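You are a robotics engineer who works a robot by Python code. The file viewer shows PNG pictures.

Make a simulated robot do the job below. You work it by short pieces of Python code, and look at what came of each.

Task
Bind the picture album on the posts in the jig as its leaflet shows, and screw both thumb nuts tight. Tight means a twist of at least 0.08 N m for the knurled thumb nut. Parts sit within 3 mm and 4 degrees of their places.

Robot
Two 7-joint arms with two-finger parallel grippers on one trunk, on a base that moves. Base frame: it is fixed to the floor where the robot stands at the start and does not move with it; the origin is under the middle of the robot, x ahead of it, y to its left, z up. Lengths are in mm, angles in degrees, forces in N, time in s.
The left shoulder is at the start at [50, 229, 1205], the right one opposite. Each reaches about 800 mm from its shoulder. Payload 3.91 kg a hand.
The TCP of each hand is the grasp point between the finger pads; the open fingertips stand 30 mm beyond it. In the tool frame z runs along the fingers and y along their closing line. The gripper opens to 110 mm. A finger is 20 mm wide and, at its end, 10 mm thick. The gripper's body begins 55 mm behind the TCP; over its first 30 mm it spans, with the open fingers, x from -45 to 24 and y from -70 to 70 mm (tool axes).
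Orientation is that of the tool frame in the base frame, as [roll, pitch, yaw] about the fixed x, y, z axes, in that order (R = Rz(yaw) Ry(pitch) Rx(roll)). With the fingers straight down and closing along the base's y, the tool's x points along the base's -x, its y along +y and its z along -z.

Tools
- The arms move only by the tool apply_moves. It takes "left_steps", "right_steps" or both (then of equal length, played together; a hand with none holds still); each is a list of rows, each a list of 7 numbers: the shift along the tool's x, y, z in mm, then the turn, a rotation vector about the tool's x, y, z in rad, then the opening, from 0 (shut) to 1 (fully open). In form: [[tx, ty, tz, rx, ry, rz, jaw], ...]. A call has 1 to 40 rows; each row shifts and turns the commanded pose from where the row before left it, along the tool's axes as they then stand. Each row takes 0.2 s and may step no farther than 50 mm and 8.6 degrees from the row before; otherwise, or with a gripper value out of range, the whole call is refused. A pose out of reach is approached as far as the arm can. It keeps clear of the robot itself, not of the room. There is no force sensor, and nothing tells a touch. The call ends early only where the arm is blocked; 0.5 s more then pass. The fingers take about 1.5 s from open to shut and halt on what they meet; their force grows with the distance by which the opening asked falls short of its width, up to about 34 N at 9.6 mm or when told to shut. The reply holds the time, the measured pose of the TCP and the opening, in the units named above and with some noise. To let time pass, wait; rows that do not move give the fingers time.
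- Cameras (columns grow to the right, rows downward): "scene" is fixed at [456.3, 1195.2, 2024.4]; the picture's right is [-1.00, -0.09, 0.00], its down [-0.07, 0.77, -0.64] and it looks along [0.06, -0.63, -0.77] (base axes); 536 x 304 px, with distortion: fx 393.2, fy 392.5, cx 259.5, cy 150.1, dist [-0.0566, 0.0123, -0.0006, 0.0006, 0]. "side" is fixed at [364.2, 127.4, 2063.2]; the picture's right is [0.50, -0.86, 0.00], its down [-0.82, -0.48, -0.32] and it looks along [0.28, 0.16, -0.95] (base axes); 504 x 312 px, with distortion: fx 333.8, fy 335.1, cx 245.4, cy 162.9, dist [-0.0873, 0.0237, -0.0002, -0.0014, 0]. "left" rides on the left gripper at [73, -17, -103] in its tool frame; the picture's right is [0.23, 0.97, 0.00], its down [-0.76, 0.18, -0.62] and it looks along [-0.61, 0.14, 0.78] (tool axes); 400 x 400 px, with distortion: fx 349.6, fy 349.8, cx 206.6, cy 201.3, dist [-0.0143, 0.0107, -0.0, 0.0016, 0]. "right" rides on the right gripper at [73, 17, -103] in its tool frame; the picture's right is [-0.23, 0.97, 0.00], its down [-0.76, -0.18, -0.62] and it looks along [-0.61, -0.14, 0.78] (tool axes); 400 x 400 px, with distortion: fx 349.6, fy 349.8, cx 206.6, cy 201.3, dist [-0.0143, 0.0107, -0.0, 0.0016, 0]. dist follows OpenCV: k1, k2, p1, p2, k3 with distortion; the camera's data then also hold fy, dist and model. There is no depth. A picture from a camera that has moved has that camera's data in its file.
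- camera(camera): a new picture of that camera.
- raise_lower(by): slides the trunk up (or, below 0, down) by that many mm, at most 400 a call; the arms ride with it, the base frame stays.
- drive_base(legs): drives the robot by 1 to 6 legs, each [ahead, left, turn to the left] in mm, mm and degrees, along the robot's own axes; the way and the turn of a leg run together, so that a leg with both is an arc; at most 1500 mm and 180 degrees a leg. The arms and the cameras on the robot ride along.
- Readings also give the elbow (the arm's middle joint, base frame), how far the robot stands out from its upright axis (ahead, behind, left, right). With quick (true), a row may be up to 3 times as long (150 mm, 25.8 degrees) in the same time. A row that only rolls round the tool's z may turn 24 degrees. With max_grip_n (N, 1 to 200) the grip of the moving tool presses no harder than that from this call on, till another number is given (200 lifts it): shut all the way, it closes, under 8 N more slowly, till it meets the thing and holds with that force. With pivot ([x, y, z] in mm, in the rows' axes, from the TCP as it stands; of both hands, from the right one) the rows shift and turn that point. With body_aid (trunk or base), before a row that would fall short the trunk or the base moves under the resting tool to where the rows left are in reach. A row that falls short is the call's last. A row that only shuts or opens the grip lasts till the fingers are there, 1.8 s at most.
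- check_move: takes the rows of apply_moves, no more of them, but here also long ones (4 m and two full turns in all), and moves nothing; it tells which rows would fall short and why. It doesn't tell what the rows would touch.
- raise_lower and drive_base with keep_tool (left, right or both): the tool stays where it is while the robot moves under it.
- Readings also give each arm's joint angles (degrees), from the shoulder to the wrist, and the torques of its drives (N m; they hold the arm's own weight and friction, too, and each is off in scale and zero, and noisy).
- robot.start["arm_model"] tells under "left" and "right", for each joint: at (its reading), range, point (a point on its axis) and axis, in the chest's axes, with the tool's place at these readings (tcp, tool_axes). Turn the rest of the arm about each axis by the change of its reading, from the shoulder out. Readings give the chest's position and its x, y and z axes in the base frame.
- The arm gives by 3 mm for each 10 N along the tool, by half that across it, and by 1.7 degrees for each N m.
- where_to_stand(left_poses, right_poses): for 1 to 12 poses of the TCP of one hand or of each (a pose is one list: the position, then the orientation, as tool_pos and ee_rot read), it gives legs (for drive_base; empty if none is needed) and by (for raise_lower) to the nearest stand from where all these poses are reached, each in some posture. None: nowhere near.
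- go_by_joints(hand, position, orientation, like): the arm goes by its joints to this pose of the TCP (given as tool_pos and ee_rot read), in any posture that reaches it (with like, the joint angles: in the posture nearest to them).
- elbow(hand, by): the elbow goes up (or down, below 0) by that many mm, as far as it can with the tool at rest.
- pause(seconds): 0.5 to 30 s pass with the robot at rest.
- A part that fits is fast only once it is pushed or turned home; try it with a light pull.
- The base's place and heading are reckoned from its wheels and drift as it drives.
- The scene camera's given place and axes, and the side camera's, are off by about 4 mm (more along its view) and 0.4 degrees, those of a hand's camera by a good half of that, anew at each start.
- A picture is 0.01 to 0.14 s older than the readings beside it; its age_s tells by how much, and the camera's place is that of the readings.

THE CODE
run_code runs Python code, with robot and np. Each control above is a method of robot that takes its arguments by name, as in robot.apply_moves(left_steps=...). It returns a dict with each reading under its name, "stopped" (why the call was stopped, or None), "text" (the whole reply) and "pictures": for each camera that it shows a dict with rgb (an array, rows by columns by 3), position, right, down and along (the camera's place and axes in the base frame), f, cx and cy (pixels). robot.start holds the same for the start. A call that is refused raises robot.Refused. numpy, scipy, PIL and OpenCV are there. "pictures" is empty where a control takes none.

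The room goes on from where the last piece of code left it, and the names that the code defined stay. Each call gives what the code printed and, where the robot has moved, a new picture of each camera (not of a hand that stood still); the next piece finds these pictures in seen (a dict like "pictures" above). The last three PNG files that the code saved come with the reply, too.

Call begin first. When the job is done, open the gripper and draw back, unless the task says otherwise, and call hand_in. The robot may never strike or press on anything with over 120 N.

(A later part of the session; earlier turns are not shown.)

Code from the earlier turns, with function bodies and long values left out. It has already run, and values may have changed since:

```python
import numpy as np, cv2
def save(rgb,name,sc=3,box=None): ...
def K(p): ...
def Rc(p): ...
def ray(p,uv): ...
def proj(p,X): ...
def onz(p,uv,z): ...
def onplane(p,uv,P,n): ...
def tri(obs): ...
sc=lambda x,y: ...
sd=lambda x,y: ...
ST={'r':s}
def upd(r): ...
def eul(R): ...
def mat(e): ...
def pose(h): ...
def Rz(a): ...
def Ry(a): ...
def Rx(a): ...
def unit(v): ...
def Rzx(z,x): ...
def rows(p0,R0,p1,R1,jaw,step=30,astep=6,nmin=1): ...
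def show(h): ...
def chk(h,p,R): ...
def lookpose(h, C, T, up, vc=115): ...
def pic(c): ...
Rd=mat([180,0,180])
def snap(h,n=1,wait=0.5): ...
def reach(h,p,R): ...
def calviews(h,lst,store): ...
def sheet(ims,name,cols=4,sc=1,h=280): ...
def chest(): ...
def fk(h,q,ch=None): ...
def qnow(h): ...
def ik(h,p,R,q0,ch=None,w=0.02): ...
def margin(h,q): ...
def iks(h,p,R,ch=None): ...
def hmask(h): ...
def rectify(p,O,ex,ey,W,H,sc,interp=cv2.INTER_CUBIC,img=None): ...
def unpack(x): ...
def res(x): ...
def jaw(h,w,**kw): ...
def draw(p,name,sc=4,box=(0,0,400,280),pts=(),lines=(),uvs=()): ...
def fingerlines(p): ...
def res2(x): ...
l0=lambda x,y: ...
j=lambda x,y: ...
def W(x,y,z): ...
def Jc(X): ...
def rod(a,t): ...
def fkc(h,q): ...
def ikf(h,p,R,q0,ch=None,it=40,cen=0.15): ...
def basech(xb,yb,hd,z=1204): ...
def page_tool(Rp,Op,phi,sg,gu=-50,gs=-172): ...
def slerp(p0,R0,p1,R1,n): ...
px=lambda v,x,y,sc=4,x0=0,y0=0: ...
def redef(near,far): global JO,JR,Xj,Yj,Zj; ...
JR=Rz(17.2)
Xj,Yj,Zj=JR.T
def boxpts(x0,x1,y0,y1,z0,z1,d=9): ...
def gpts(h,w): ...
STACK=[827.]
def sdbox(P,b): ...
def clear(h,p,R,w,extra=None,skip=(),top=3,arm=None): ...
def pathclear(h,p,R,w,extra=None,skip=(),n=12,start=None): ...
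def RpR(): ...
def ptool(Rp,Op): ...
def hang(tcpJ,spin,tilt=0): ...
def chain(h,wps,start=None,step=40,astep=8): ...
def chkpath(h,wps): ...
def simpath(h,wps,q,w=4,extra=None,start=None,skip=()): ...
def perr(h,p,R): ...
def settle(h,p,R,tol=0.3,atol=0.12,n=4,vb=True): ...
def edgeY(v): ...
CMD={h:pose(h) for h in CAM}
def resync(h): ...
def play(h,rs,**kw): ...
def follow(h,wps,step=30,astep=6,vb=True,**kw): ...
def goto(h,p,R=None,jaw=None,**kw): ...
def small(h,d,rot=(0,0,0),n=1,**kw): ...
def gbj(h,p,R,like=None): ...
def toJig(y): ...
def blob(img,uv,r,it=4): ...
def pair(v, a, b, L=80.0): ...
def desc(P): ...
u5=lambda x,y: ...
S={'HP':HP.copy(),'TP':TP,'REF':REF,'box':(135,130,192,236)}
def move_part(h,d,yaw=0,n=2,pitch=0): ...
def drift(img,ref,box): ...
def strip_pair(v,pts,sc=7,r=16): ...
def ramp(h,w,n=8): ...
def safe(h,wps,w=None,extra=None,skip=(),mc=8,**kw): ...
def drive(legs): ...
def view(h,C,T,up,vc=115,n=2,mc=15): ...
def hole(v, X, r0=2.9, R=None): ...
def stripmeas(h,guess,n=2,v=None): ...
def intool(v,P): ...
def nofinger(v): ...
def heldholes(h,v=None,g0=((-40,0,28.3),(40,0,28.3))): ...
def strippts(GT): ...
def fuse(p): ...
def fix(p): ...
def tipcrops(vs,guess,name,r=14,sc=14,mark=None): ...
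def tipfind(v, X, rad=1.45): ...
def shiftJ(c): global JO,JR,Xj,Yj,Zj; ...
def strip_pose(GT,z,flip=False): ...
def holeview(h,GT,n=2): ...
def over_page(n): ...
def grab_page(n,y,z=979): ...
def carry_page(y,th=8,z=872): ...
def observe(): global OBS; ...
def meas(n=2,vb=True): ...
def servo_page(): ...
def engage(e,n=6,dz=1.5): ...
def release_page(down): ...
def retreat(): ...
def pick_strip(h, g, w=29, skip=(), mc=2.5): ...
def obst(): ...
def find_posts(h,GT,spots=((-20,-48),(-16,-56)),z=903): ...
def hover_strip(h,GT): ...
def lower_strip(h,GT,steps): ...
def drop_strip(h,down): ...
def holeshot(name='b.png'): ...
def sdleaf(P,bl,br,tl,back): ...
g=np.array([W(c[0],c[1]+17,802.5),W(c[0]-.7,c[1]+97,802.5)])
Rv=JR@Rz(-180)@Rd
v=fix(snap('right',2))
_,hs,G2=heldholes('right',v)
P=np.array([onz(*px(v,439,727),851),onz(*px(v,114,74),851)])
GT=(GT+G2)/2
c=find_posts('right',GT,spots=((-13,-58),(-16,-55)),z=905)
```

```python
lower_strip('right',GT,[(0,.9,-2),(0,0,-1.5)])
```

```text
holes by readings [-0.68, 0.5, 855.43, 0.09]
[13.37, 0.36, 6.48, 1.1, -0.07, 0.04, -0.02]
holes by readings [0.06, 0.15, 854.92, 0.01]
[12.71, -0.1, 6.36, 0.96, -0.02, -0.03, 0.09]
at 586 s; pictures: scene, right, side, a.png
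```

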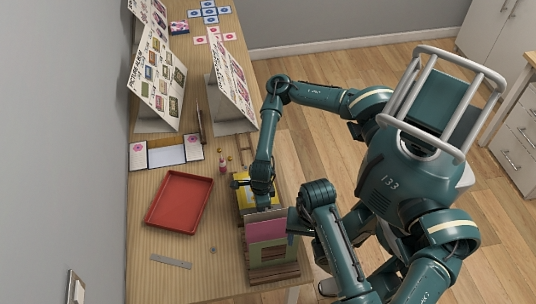

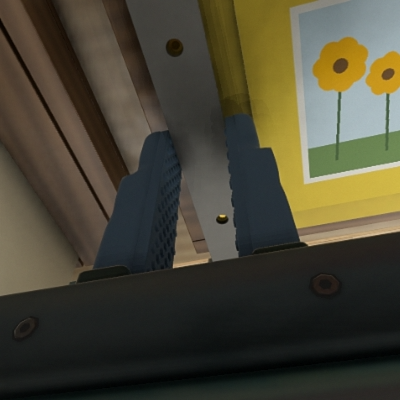

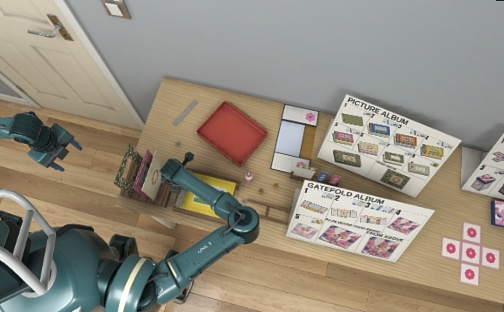

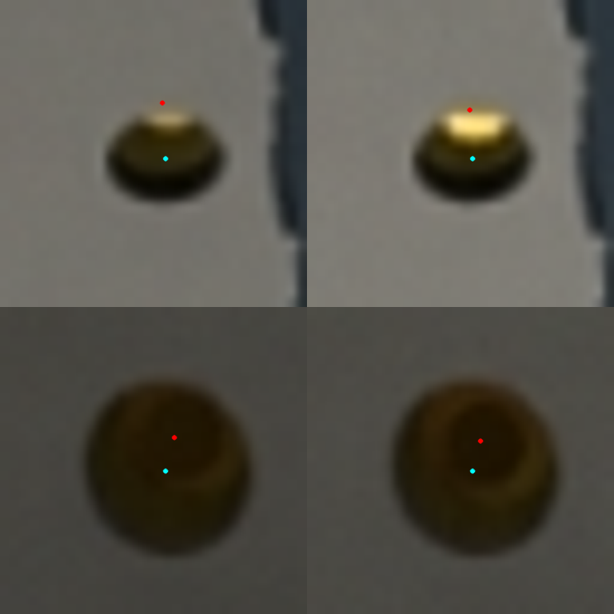

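```python
lower_strip('right',GT,[(0,0,-2),(0,0,-2),(0,0,-2),(0,0,-2)])
```

```text
holes by readings [-0.07, -0.26, 852.12, 0.0]
[12.4, 0.35, 6.04, 1.22, -0.07, 0.02, 0.02]
holes by readings [0.19, -0.28, 849.69, -0.01]
[12.8, 0.06, 6.28, 1.12, -0.02, -0.06, -0.03]
holes by readings [1.02, 0.12, 848.66, 0.02]
[12.79, -0.47, 6.62, 1.12, -0.04, 0.01, 0.02]
holes by readings [-0.21, -0.3, 847.28, -0.02]
[12.81, 0.19, 6.56, 0.97, 0.0, 0.06, -0.01]
at 591 s; pictures: scene, right, side, a.png
```

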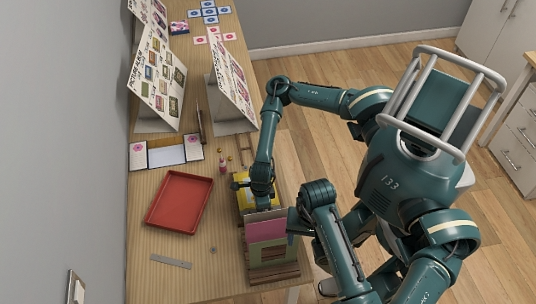

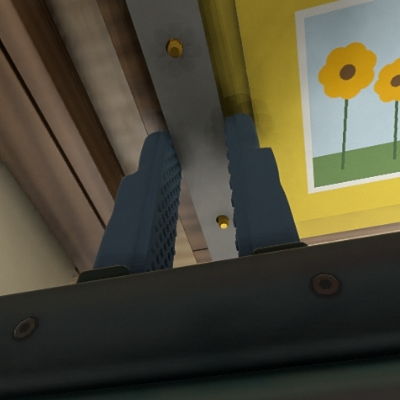

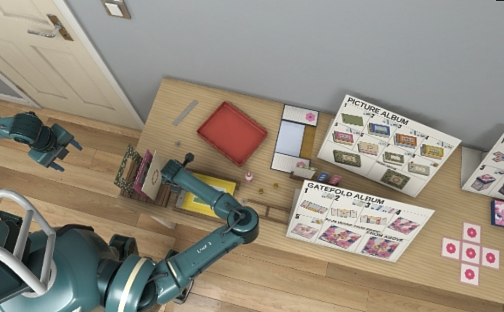

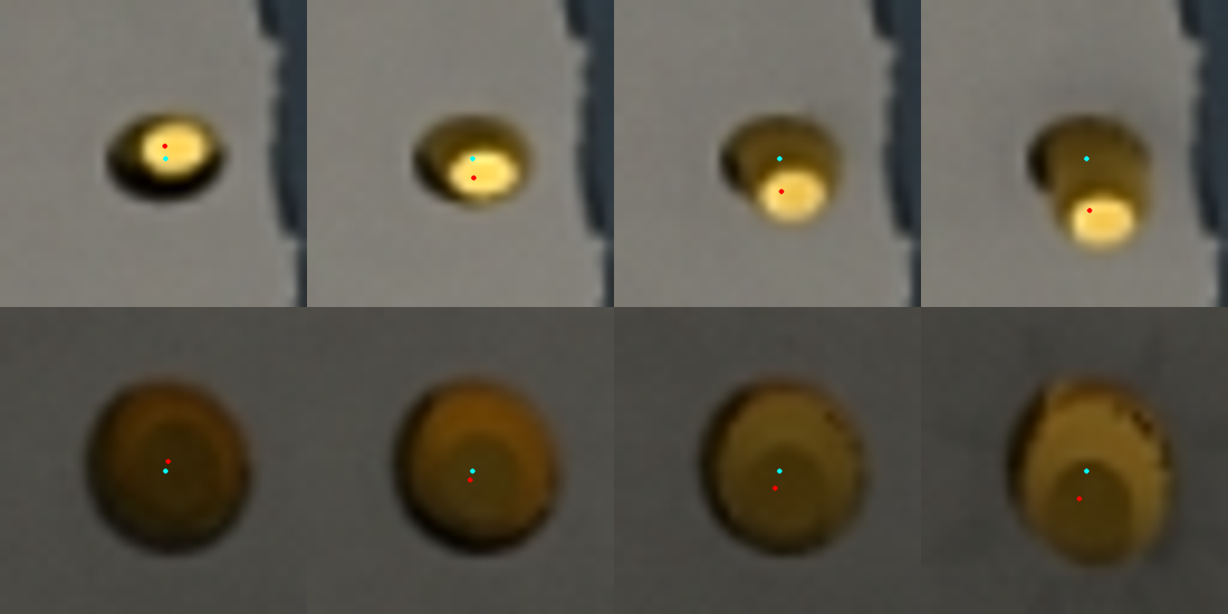

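```python
v2=drop_strip('right',6)
draw(v2,'c.png',10,(55,0,175,190),lines=[[W(x,0,851),W(x,0,838)] for x in (-40,40)])
safe('left',[(W(-90,400,1170),JR@Rz(-70)@Rd)])
v=over_page('pink')
```

```text
[ -1.   -0.4 869.3] [12.72, -0.55, 6.73, 1.71, 0.05, -0.45, 0.08]
right J [ -8.1 -45.4 933.2] err [ 1.9 -0.4  3.2] ang [0.1, -0.3, 0.18] w 30.3 q [  83.   52.  -97.  117. -100.   80.   65.]
left J [ -90.7  399.  1169.6] err [-0.7 -1.  -0.4] ang [-0.15, -0.16, -0.23] w 70.1 q [ 112.   65.  -79.  128.  118. -107.   -1.]
right J [  43.8  129.5 1059.7] err [-1.2  1.2 -0.3] ang [-0.18, 0.3, 0.15] w 40.1 q [  96.   12.  -95.   71.  -62.  102. -120.]
at 610 s; pictures: scene, right, left, side, b.png, c.png, a.png
```

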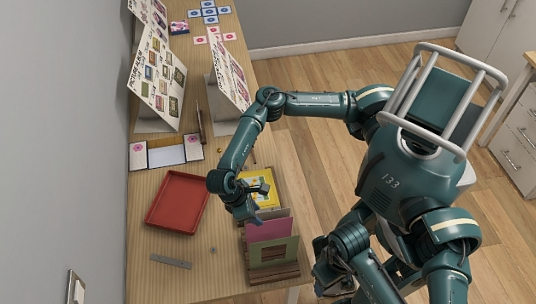

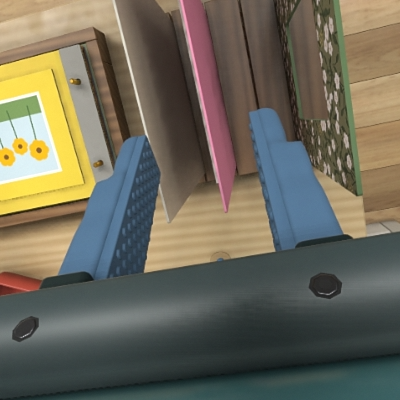

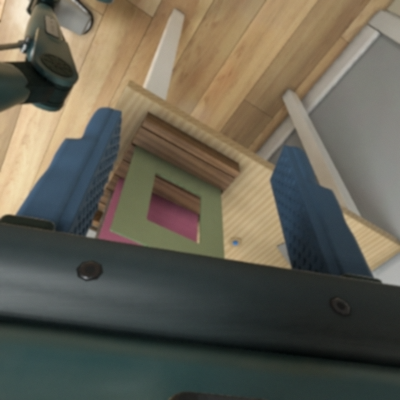

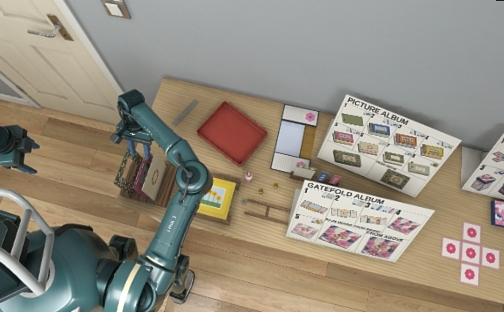

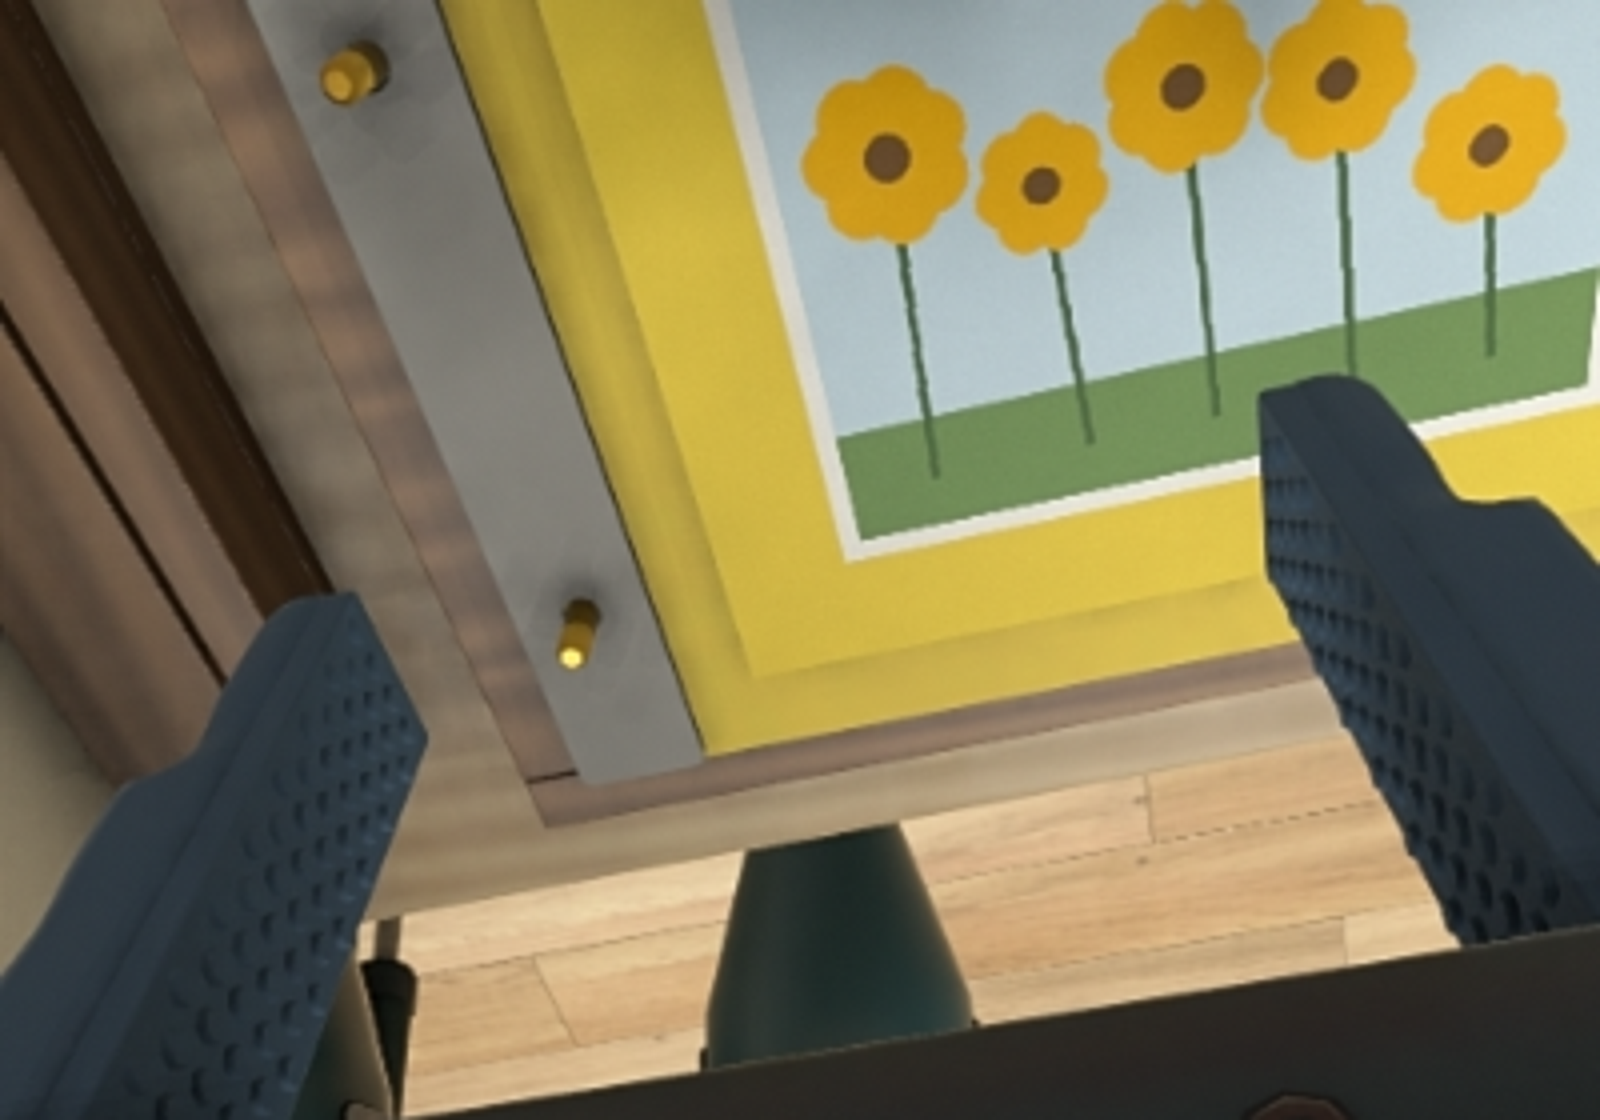

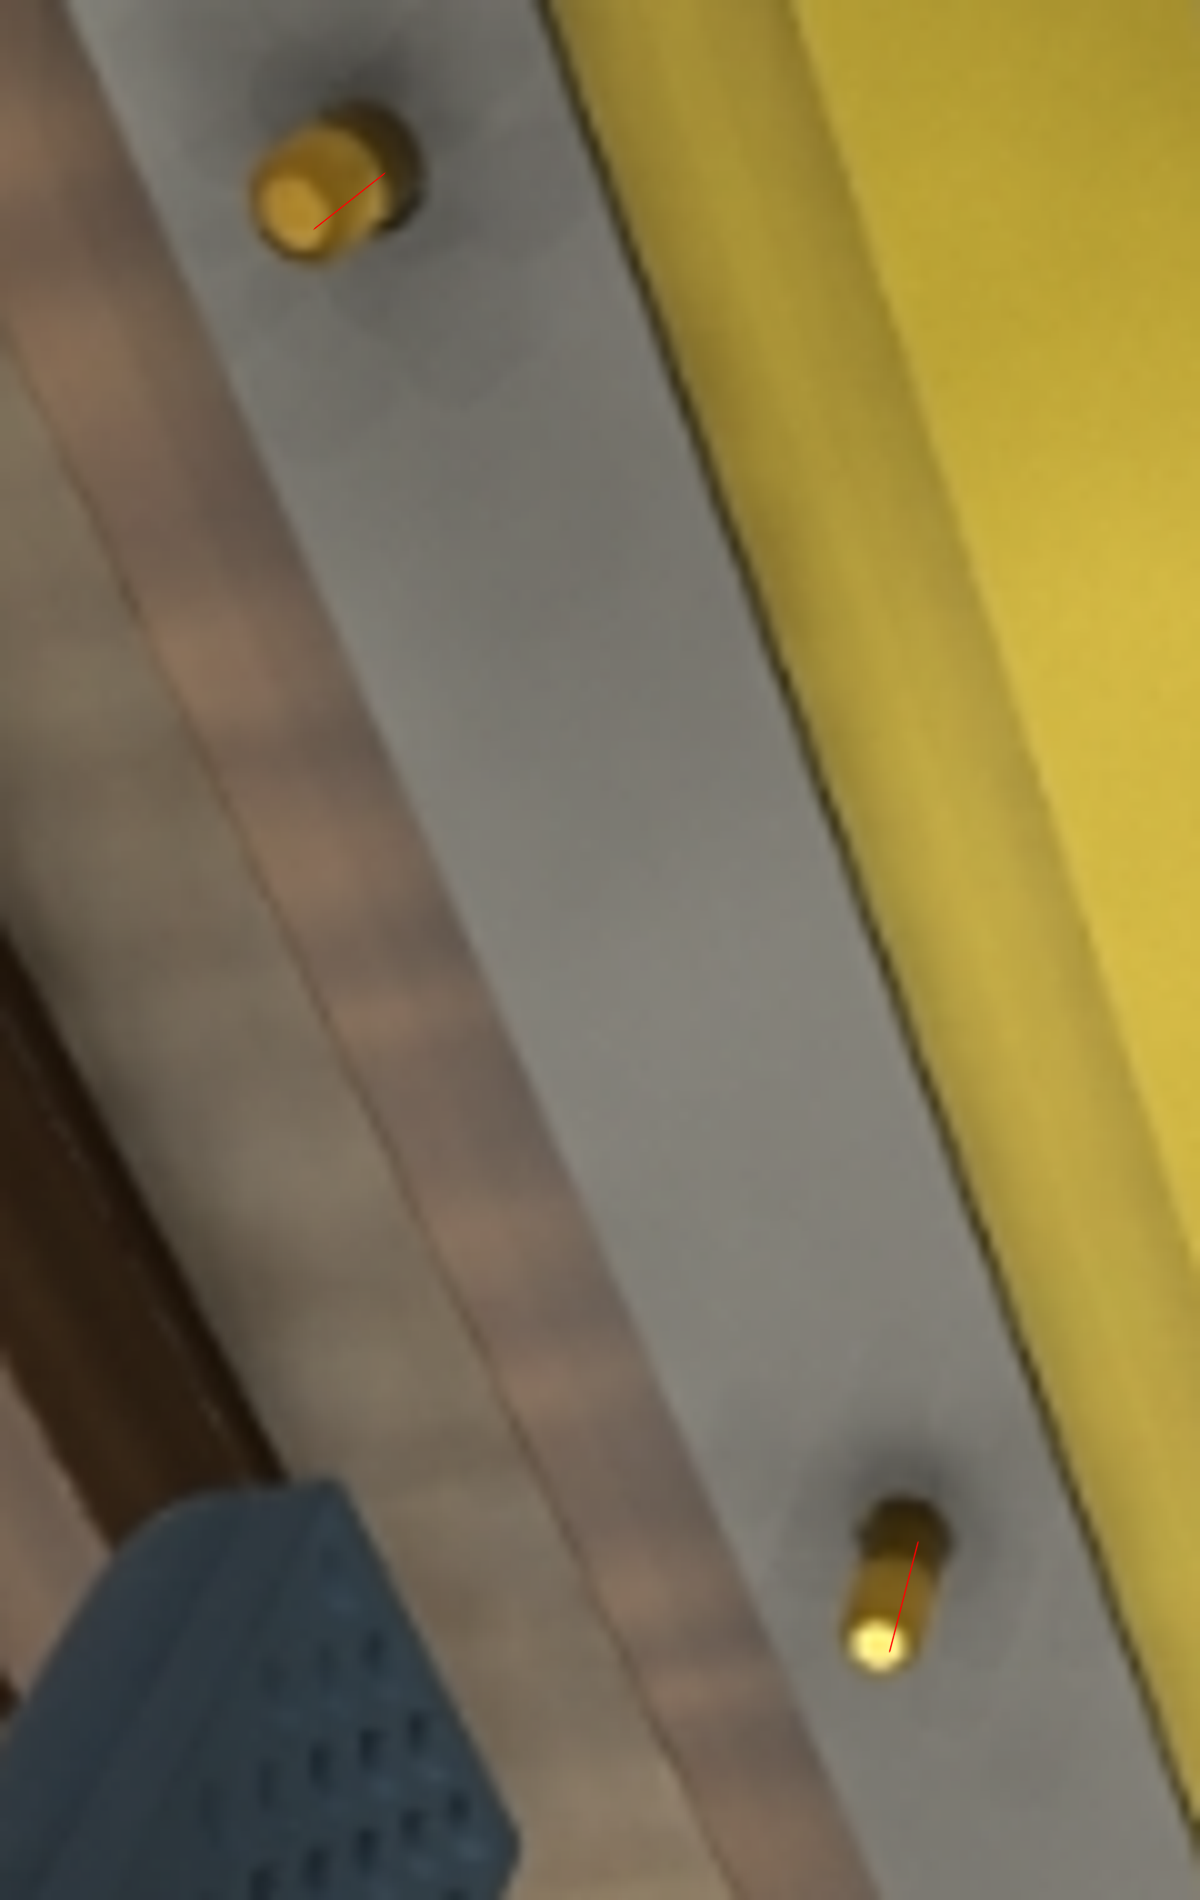

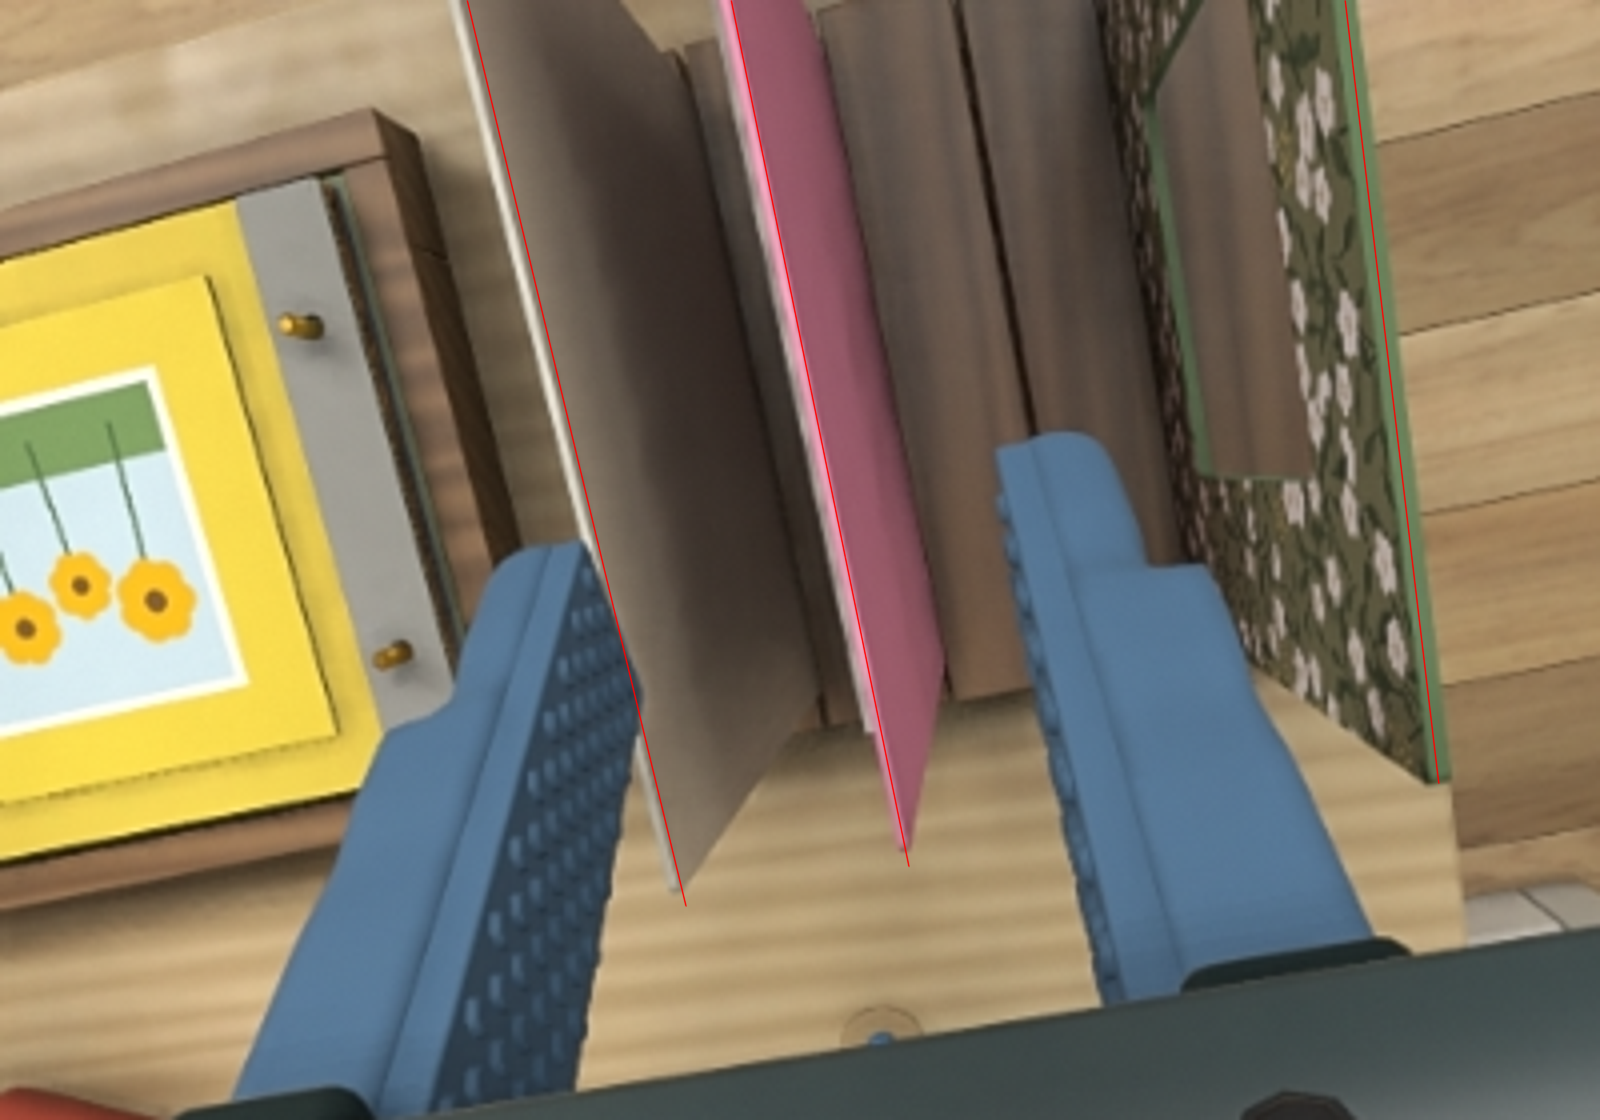

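```python
STACK[0]=838.0
grab_page('pink',128.7)
carry_page(128.7,th=7.5)
observe()
```

```text
right J [  43.8  130.  1037.1] err [-1.2  1.3  2.1] ang [-0.18, 0.3, 0.15] w 17.2 q [  94.   12.  -96.   71.  -63.  100. -120.]
right J [ 44.4 131.1 979.6] err [-0.6  2.4  0.6] ang [-0.18, 0.3, 0.15] w 17.2 q [  90.   11. -100.   70.  -66.   94. -122.]
trim [-0.5  2.7  0.8]
grip 3.1
3.1 [15.76, -0.37, 6.49, -1.19, 0.38, 0.2, -0.04]
right J [ -43.2 -183.1  895.7] err [ 1.8 -2.5  2.3] ang [-0.01, -0.04, 0.28] w 3.1 q [  80.   78. -138.   89.   27.   65.  -65.]
left J [ -24.9   -4.2 1061. ] err [-0.3 -1.2 -0.6] ang [-0.06, 0.04, 0.09] w 70.1 q [101. -14. -92.  87.  80. -92. -97.]
left J [-25.4  -4.8 932.4] err [-0.8 -1.7  0.8] ang [-0.04, 0.36, 0.16] w 70.1 q [  90.  -17. -106.   84.   70.  -81.  -92.]
tips [  0.1  -1.1 851.    0.3]
holes [  0.8 -22.3 869.8   0.4] [(array([243. , 181.7]), np.float64(2.7315409652814093), np.float64(0.03318044867532666)), (array([232.2,  24. ]), np.float64(2.6802360484857135), np.float64(0.03721385156419266))]
(np.int64(126), np.int64(215), np.int64(183), np.int64(245))
at 639 s; pictures: scene, right, left, side, a.png
```

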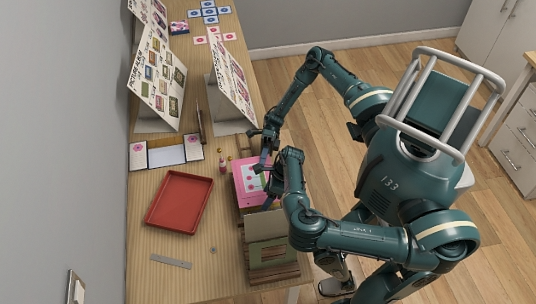

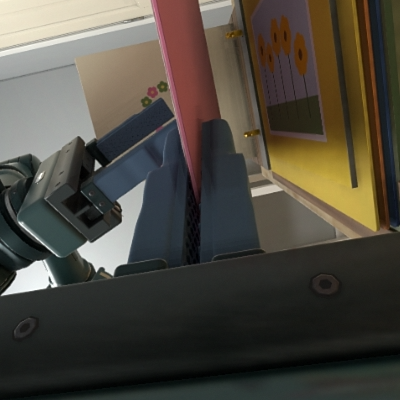

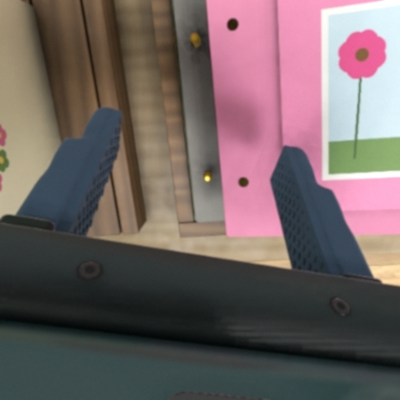

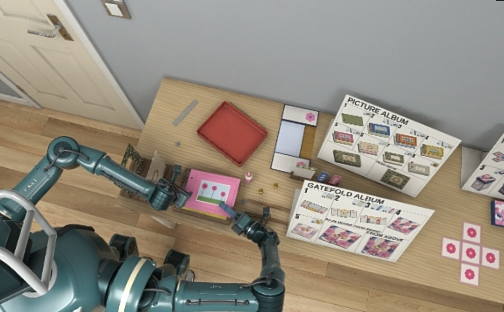

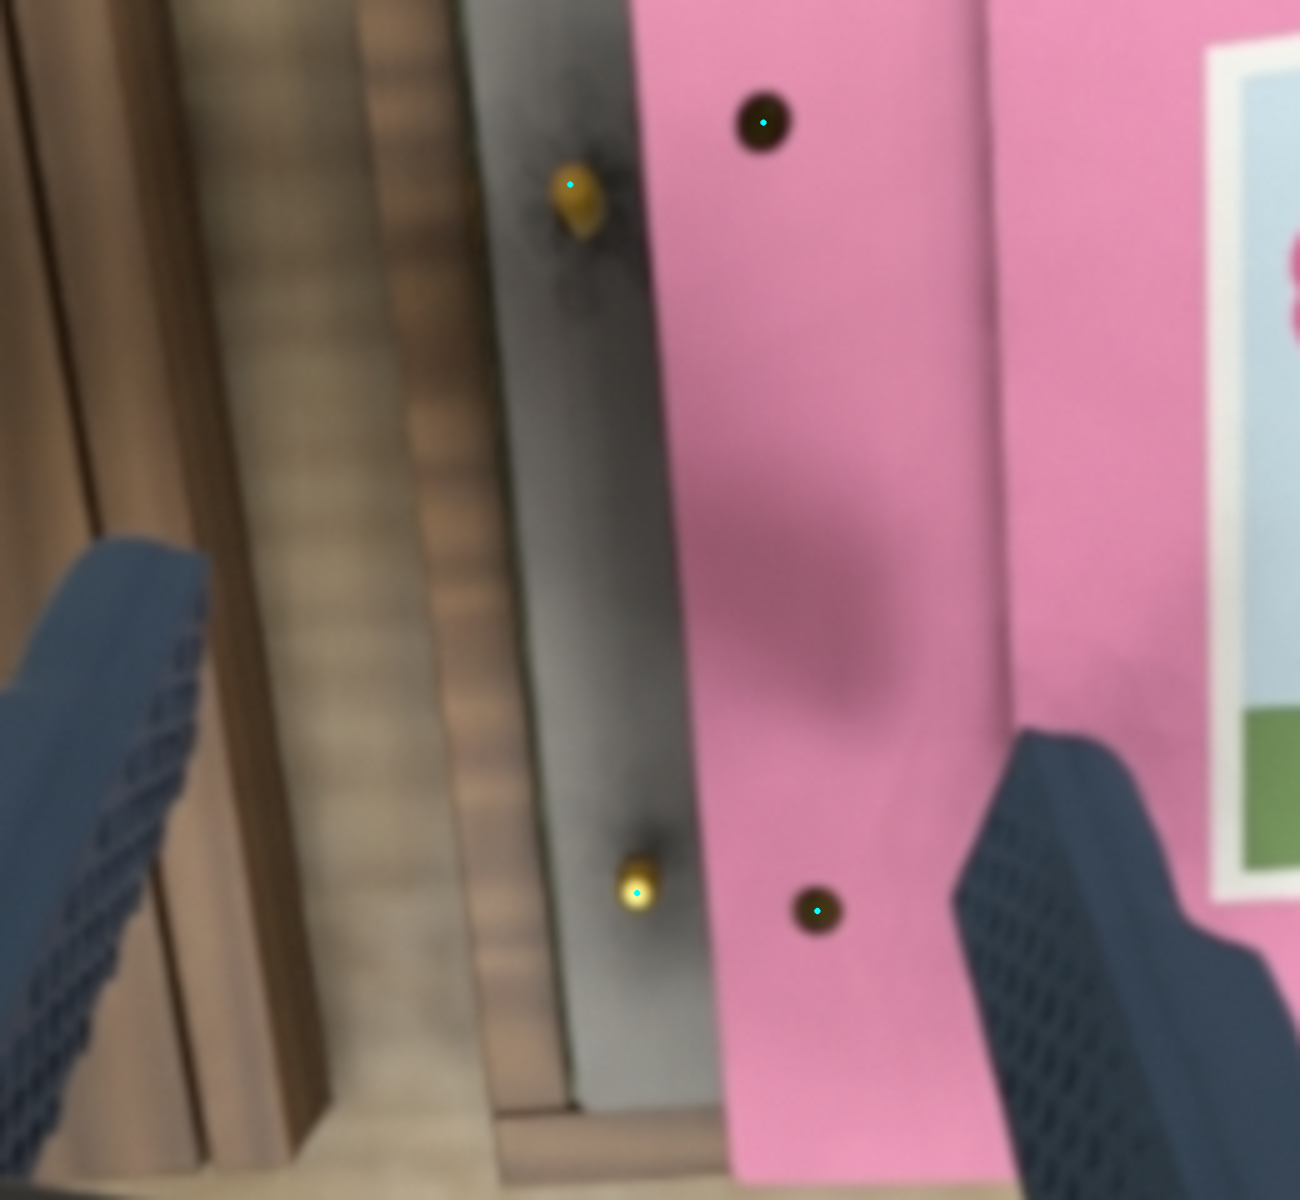

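```python
np.set_printoptions(precision=2)
S['box']=(122,205,184,236)
S['tips'][1]=S['tips'][1]+[.3,0]; S['TP']=pair(S['REF'],*S['tips'])
e=servo_page(); holeshot()
if np.hypot(*e[:2])<0.56 and abs(e[3])<.45 and 2<e[2]<4.3 and all(2.4<h[1]<3.2 for h in S['hs']): engage(e)
```

```text
off [-0.34  0.87 12.69 -0.22] drift [0.03 0.06] 0.99 r 2.67 2.63
off [-0.36  0.97 11.61 -0.22] drift [0.01 0.01] 0.99 r 2.67 2.63
off [-0.55 -0.35  9.69 -0.27] drift [0.08 0.06] 1.0 r 2.7 2.67
off [ 0.08  0.7   8.08 -0.17] drift [ 0.02 -0.  ] 1.0 r 2.71 2.67
off [-0.35 -0.67  6.62 -0.16] drift [-0.02 -0.03] 1.0 r 2.73 2.67
off [-0.38 -0.43  4.55 -0.16] drift [0.02 0.01] 1.0 r 2.83 2.72
off [ 0.77  0.22  3.6  -0.07] drift [0.01 0.01] 1.0 r 2.93 2.69
off [ 0.34  0.33  5.65 -0.13] drift [0.01 0.02] 1.0 r 2.8 2.69
off [ 0.28  0.45  4.55 -0.08] drift [0.01 0.02] 1.0 r 2.88 2.7
off [ 0.25 -0.16  2.59 -0.18] drift [0.01 0.  ] 1.0 r 2.97 2.71
[ -45.49 -161.04  877.  ] [-96.9, -3.3, -7.4] [6.84, 4.01, 4.43, 0.68, 0.38, 0.94, -0.05]
[ -45.34 -160.88  875.7 ] [-96.9, -3.2, -7.4] [7.38, 4.37, 4.32, 0.57, 0.38, 0.91, 0.0]
[ -45.78 -160.95  873.5 ] [-97.0, -3.2, -7.4] [7.49, 5.43, 4.74, 0.9, 0.3, 0.96, -0.01]
[ -46.28 -161.21  872.3 ] [-96.9, -3.2, -7.5] [7.2, 4.21, 4.67, 0.49, 0.38, 0.95, 0.01]
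[ -46.23 -160.07  870.9 ] [-96.8, -3.2, -7.4] [7.33, 4.55, 4.31, 1.0, 0.28, 0.87, 0.02]
[ -46.47 -161.47  869.1 ] [-96.8, -3.2, -7.4] [7.34, 4.41, 4.61, 0.49, 0.31, 0.98, 0.0]
at 657 s; pictures: scene, right, side, b.png, a.png
```

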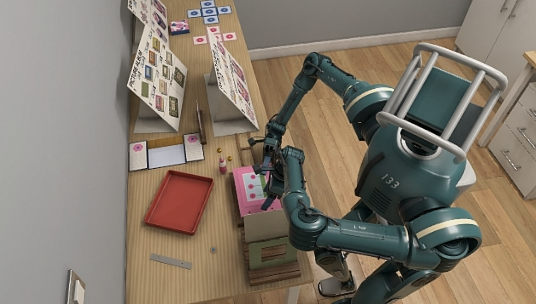

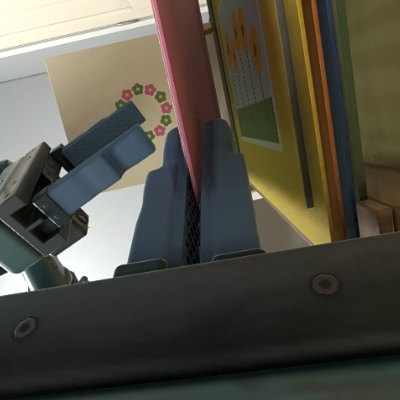

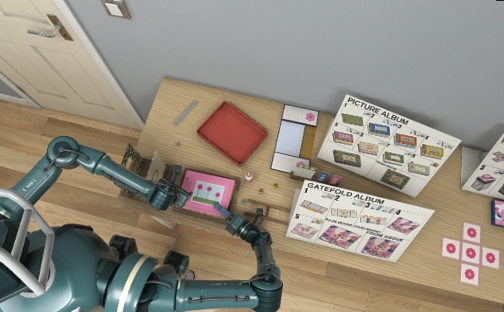

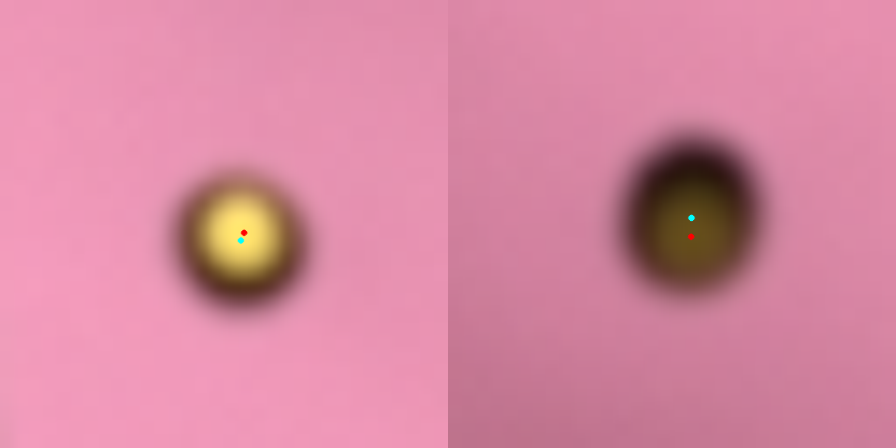

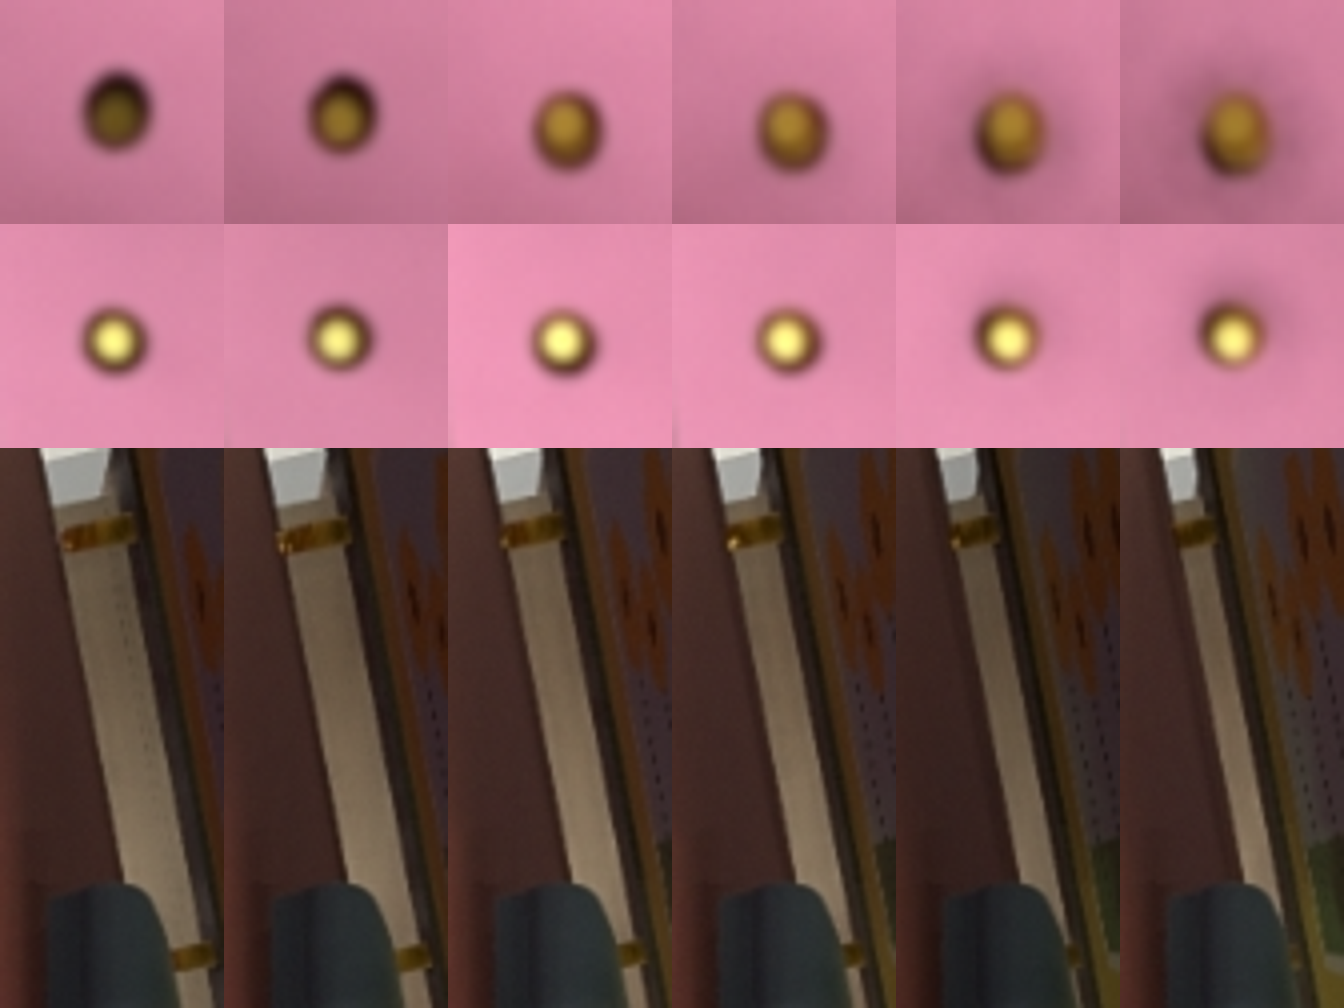

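```python
np.set_printoptions(precision=1)
release_page(2.5)
```

```text
[ -47.2 -160.7  867.3] [7.03, 4.4, 4.06, 0.45, 0.35, 0.95, -0.04]
[(9.8, 'body', 'jig'), (11.9, 'finger', 'stack')]
open to 21
at 667 s; pictures: scene, right, side, a.png, b.png
```

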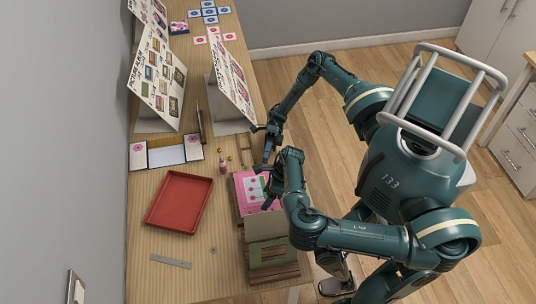

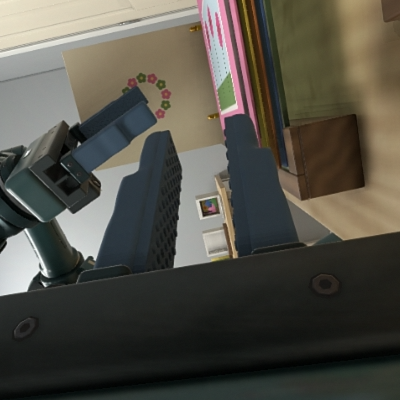

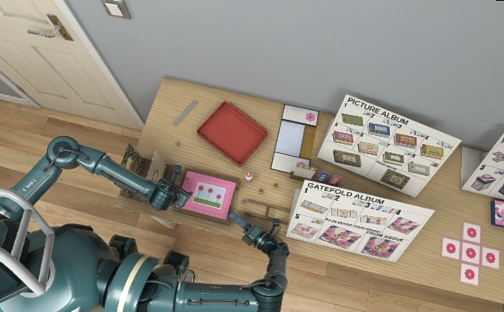

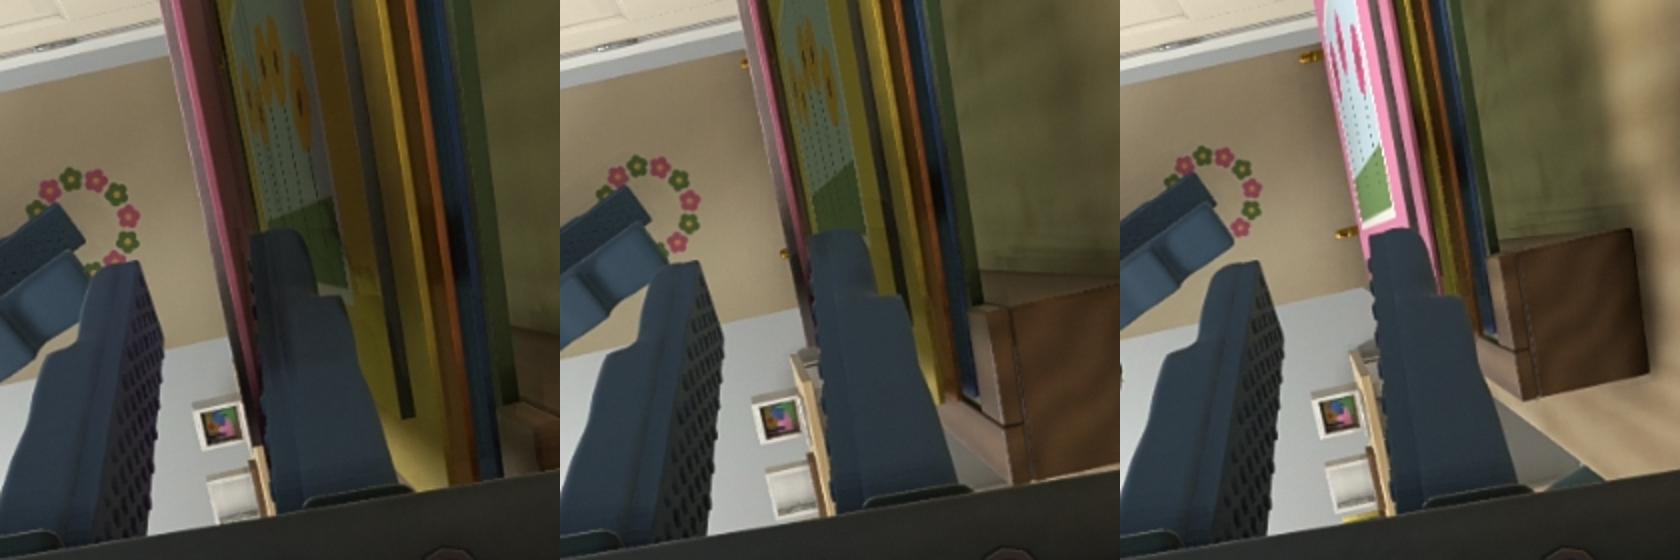

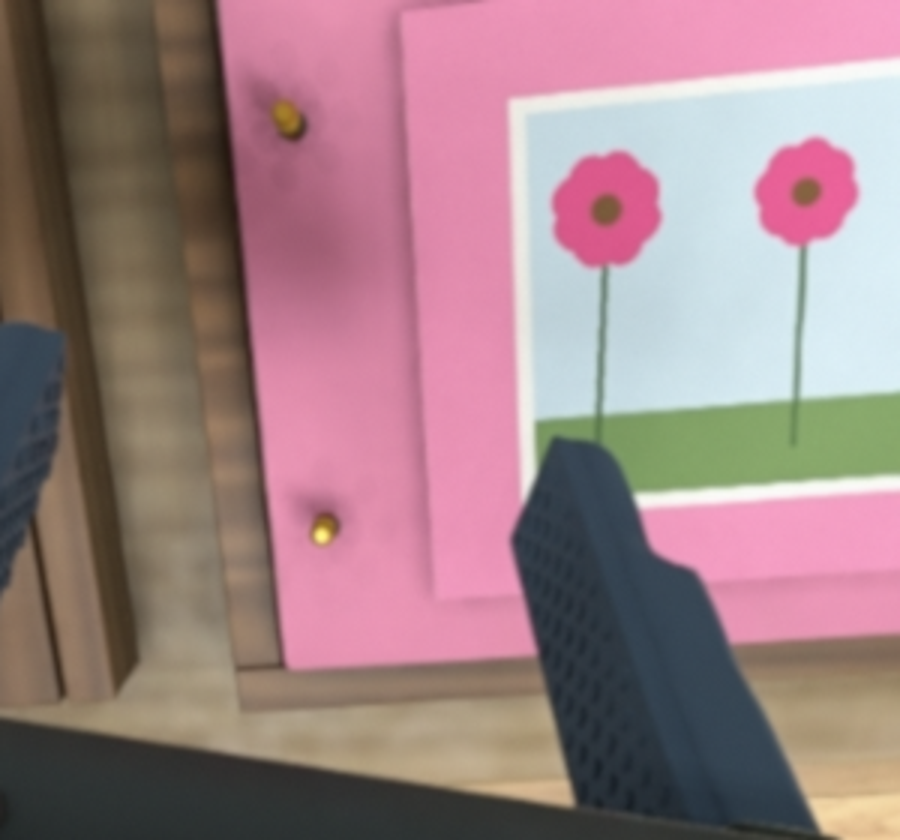

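```python
STACK[0]=841.7
retreat()
safe('right',[(W(-20,-100,1165),JR@Rz(-180)@Rd)])
k1=fix(snap('left',2))
safe('left',[(W(-160,420,1170),JR@Rz(-110)@Rd)]); k2=fix(snap('left',2))
draw(k1,'a.png',3); draw(k2,'b.png',3)
print(Jc(chest()[0]))
sB=pic('side'); save(sB['rgb'],'c.png',5,(120,60,300,200))
```

```text
left J [ -61.1  280.1 1168.8] err [-1.1  0.1 -1.2] ang [-0.35, -0.09, -0.03] w 70.1 q [ 109.   40.  -79.  119.  114. -102.  -26.]
right J [ -19.4 -190.3 1081.3] err [ 0.6 -0.3  1.3] ang [-0.14, 0.21, 0.12] w 20.9 q [ 71.  99. -68. 122. -69.  57.  26.]
right J [ -21.3 -100.2 1165.2] err [-1.3 -0.2  0.2] ang [-0.2, 0.1, -0.33] w 20.9 q [ 96.  58. -68. 114. -75. 114.  59.]
left J [-161.   417.  1171.3] err [-1.  -3.   1.3] ang [0.13, 0.06, -0.03] w 70.1 q [ 111.   75.  -70.  141.  126. -110.  -36.]
[-400.9  161.9 1206.6]
at 679 s; pictures: scene, right, left, side, a.png, b.png, c.png
```

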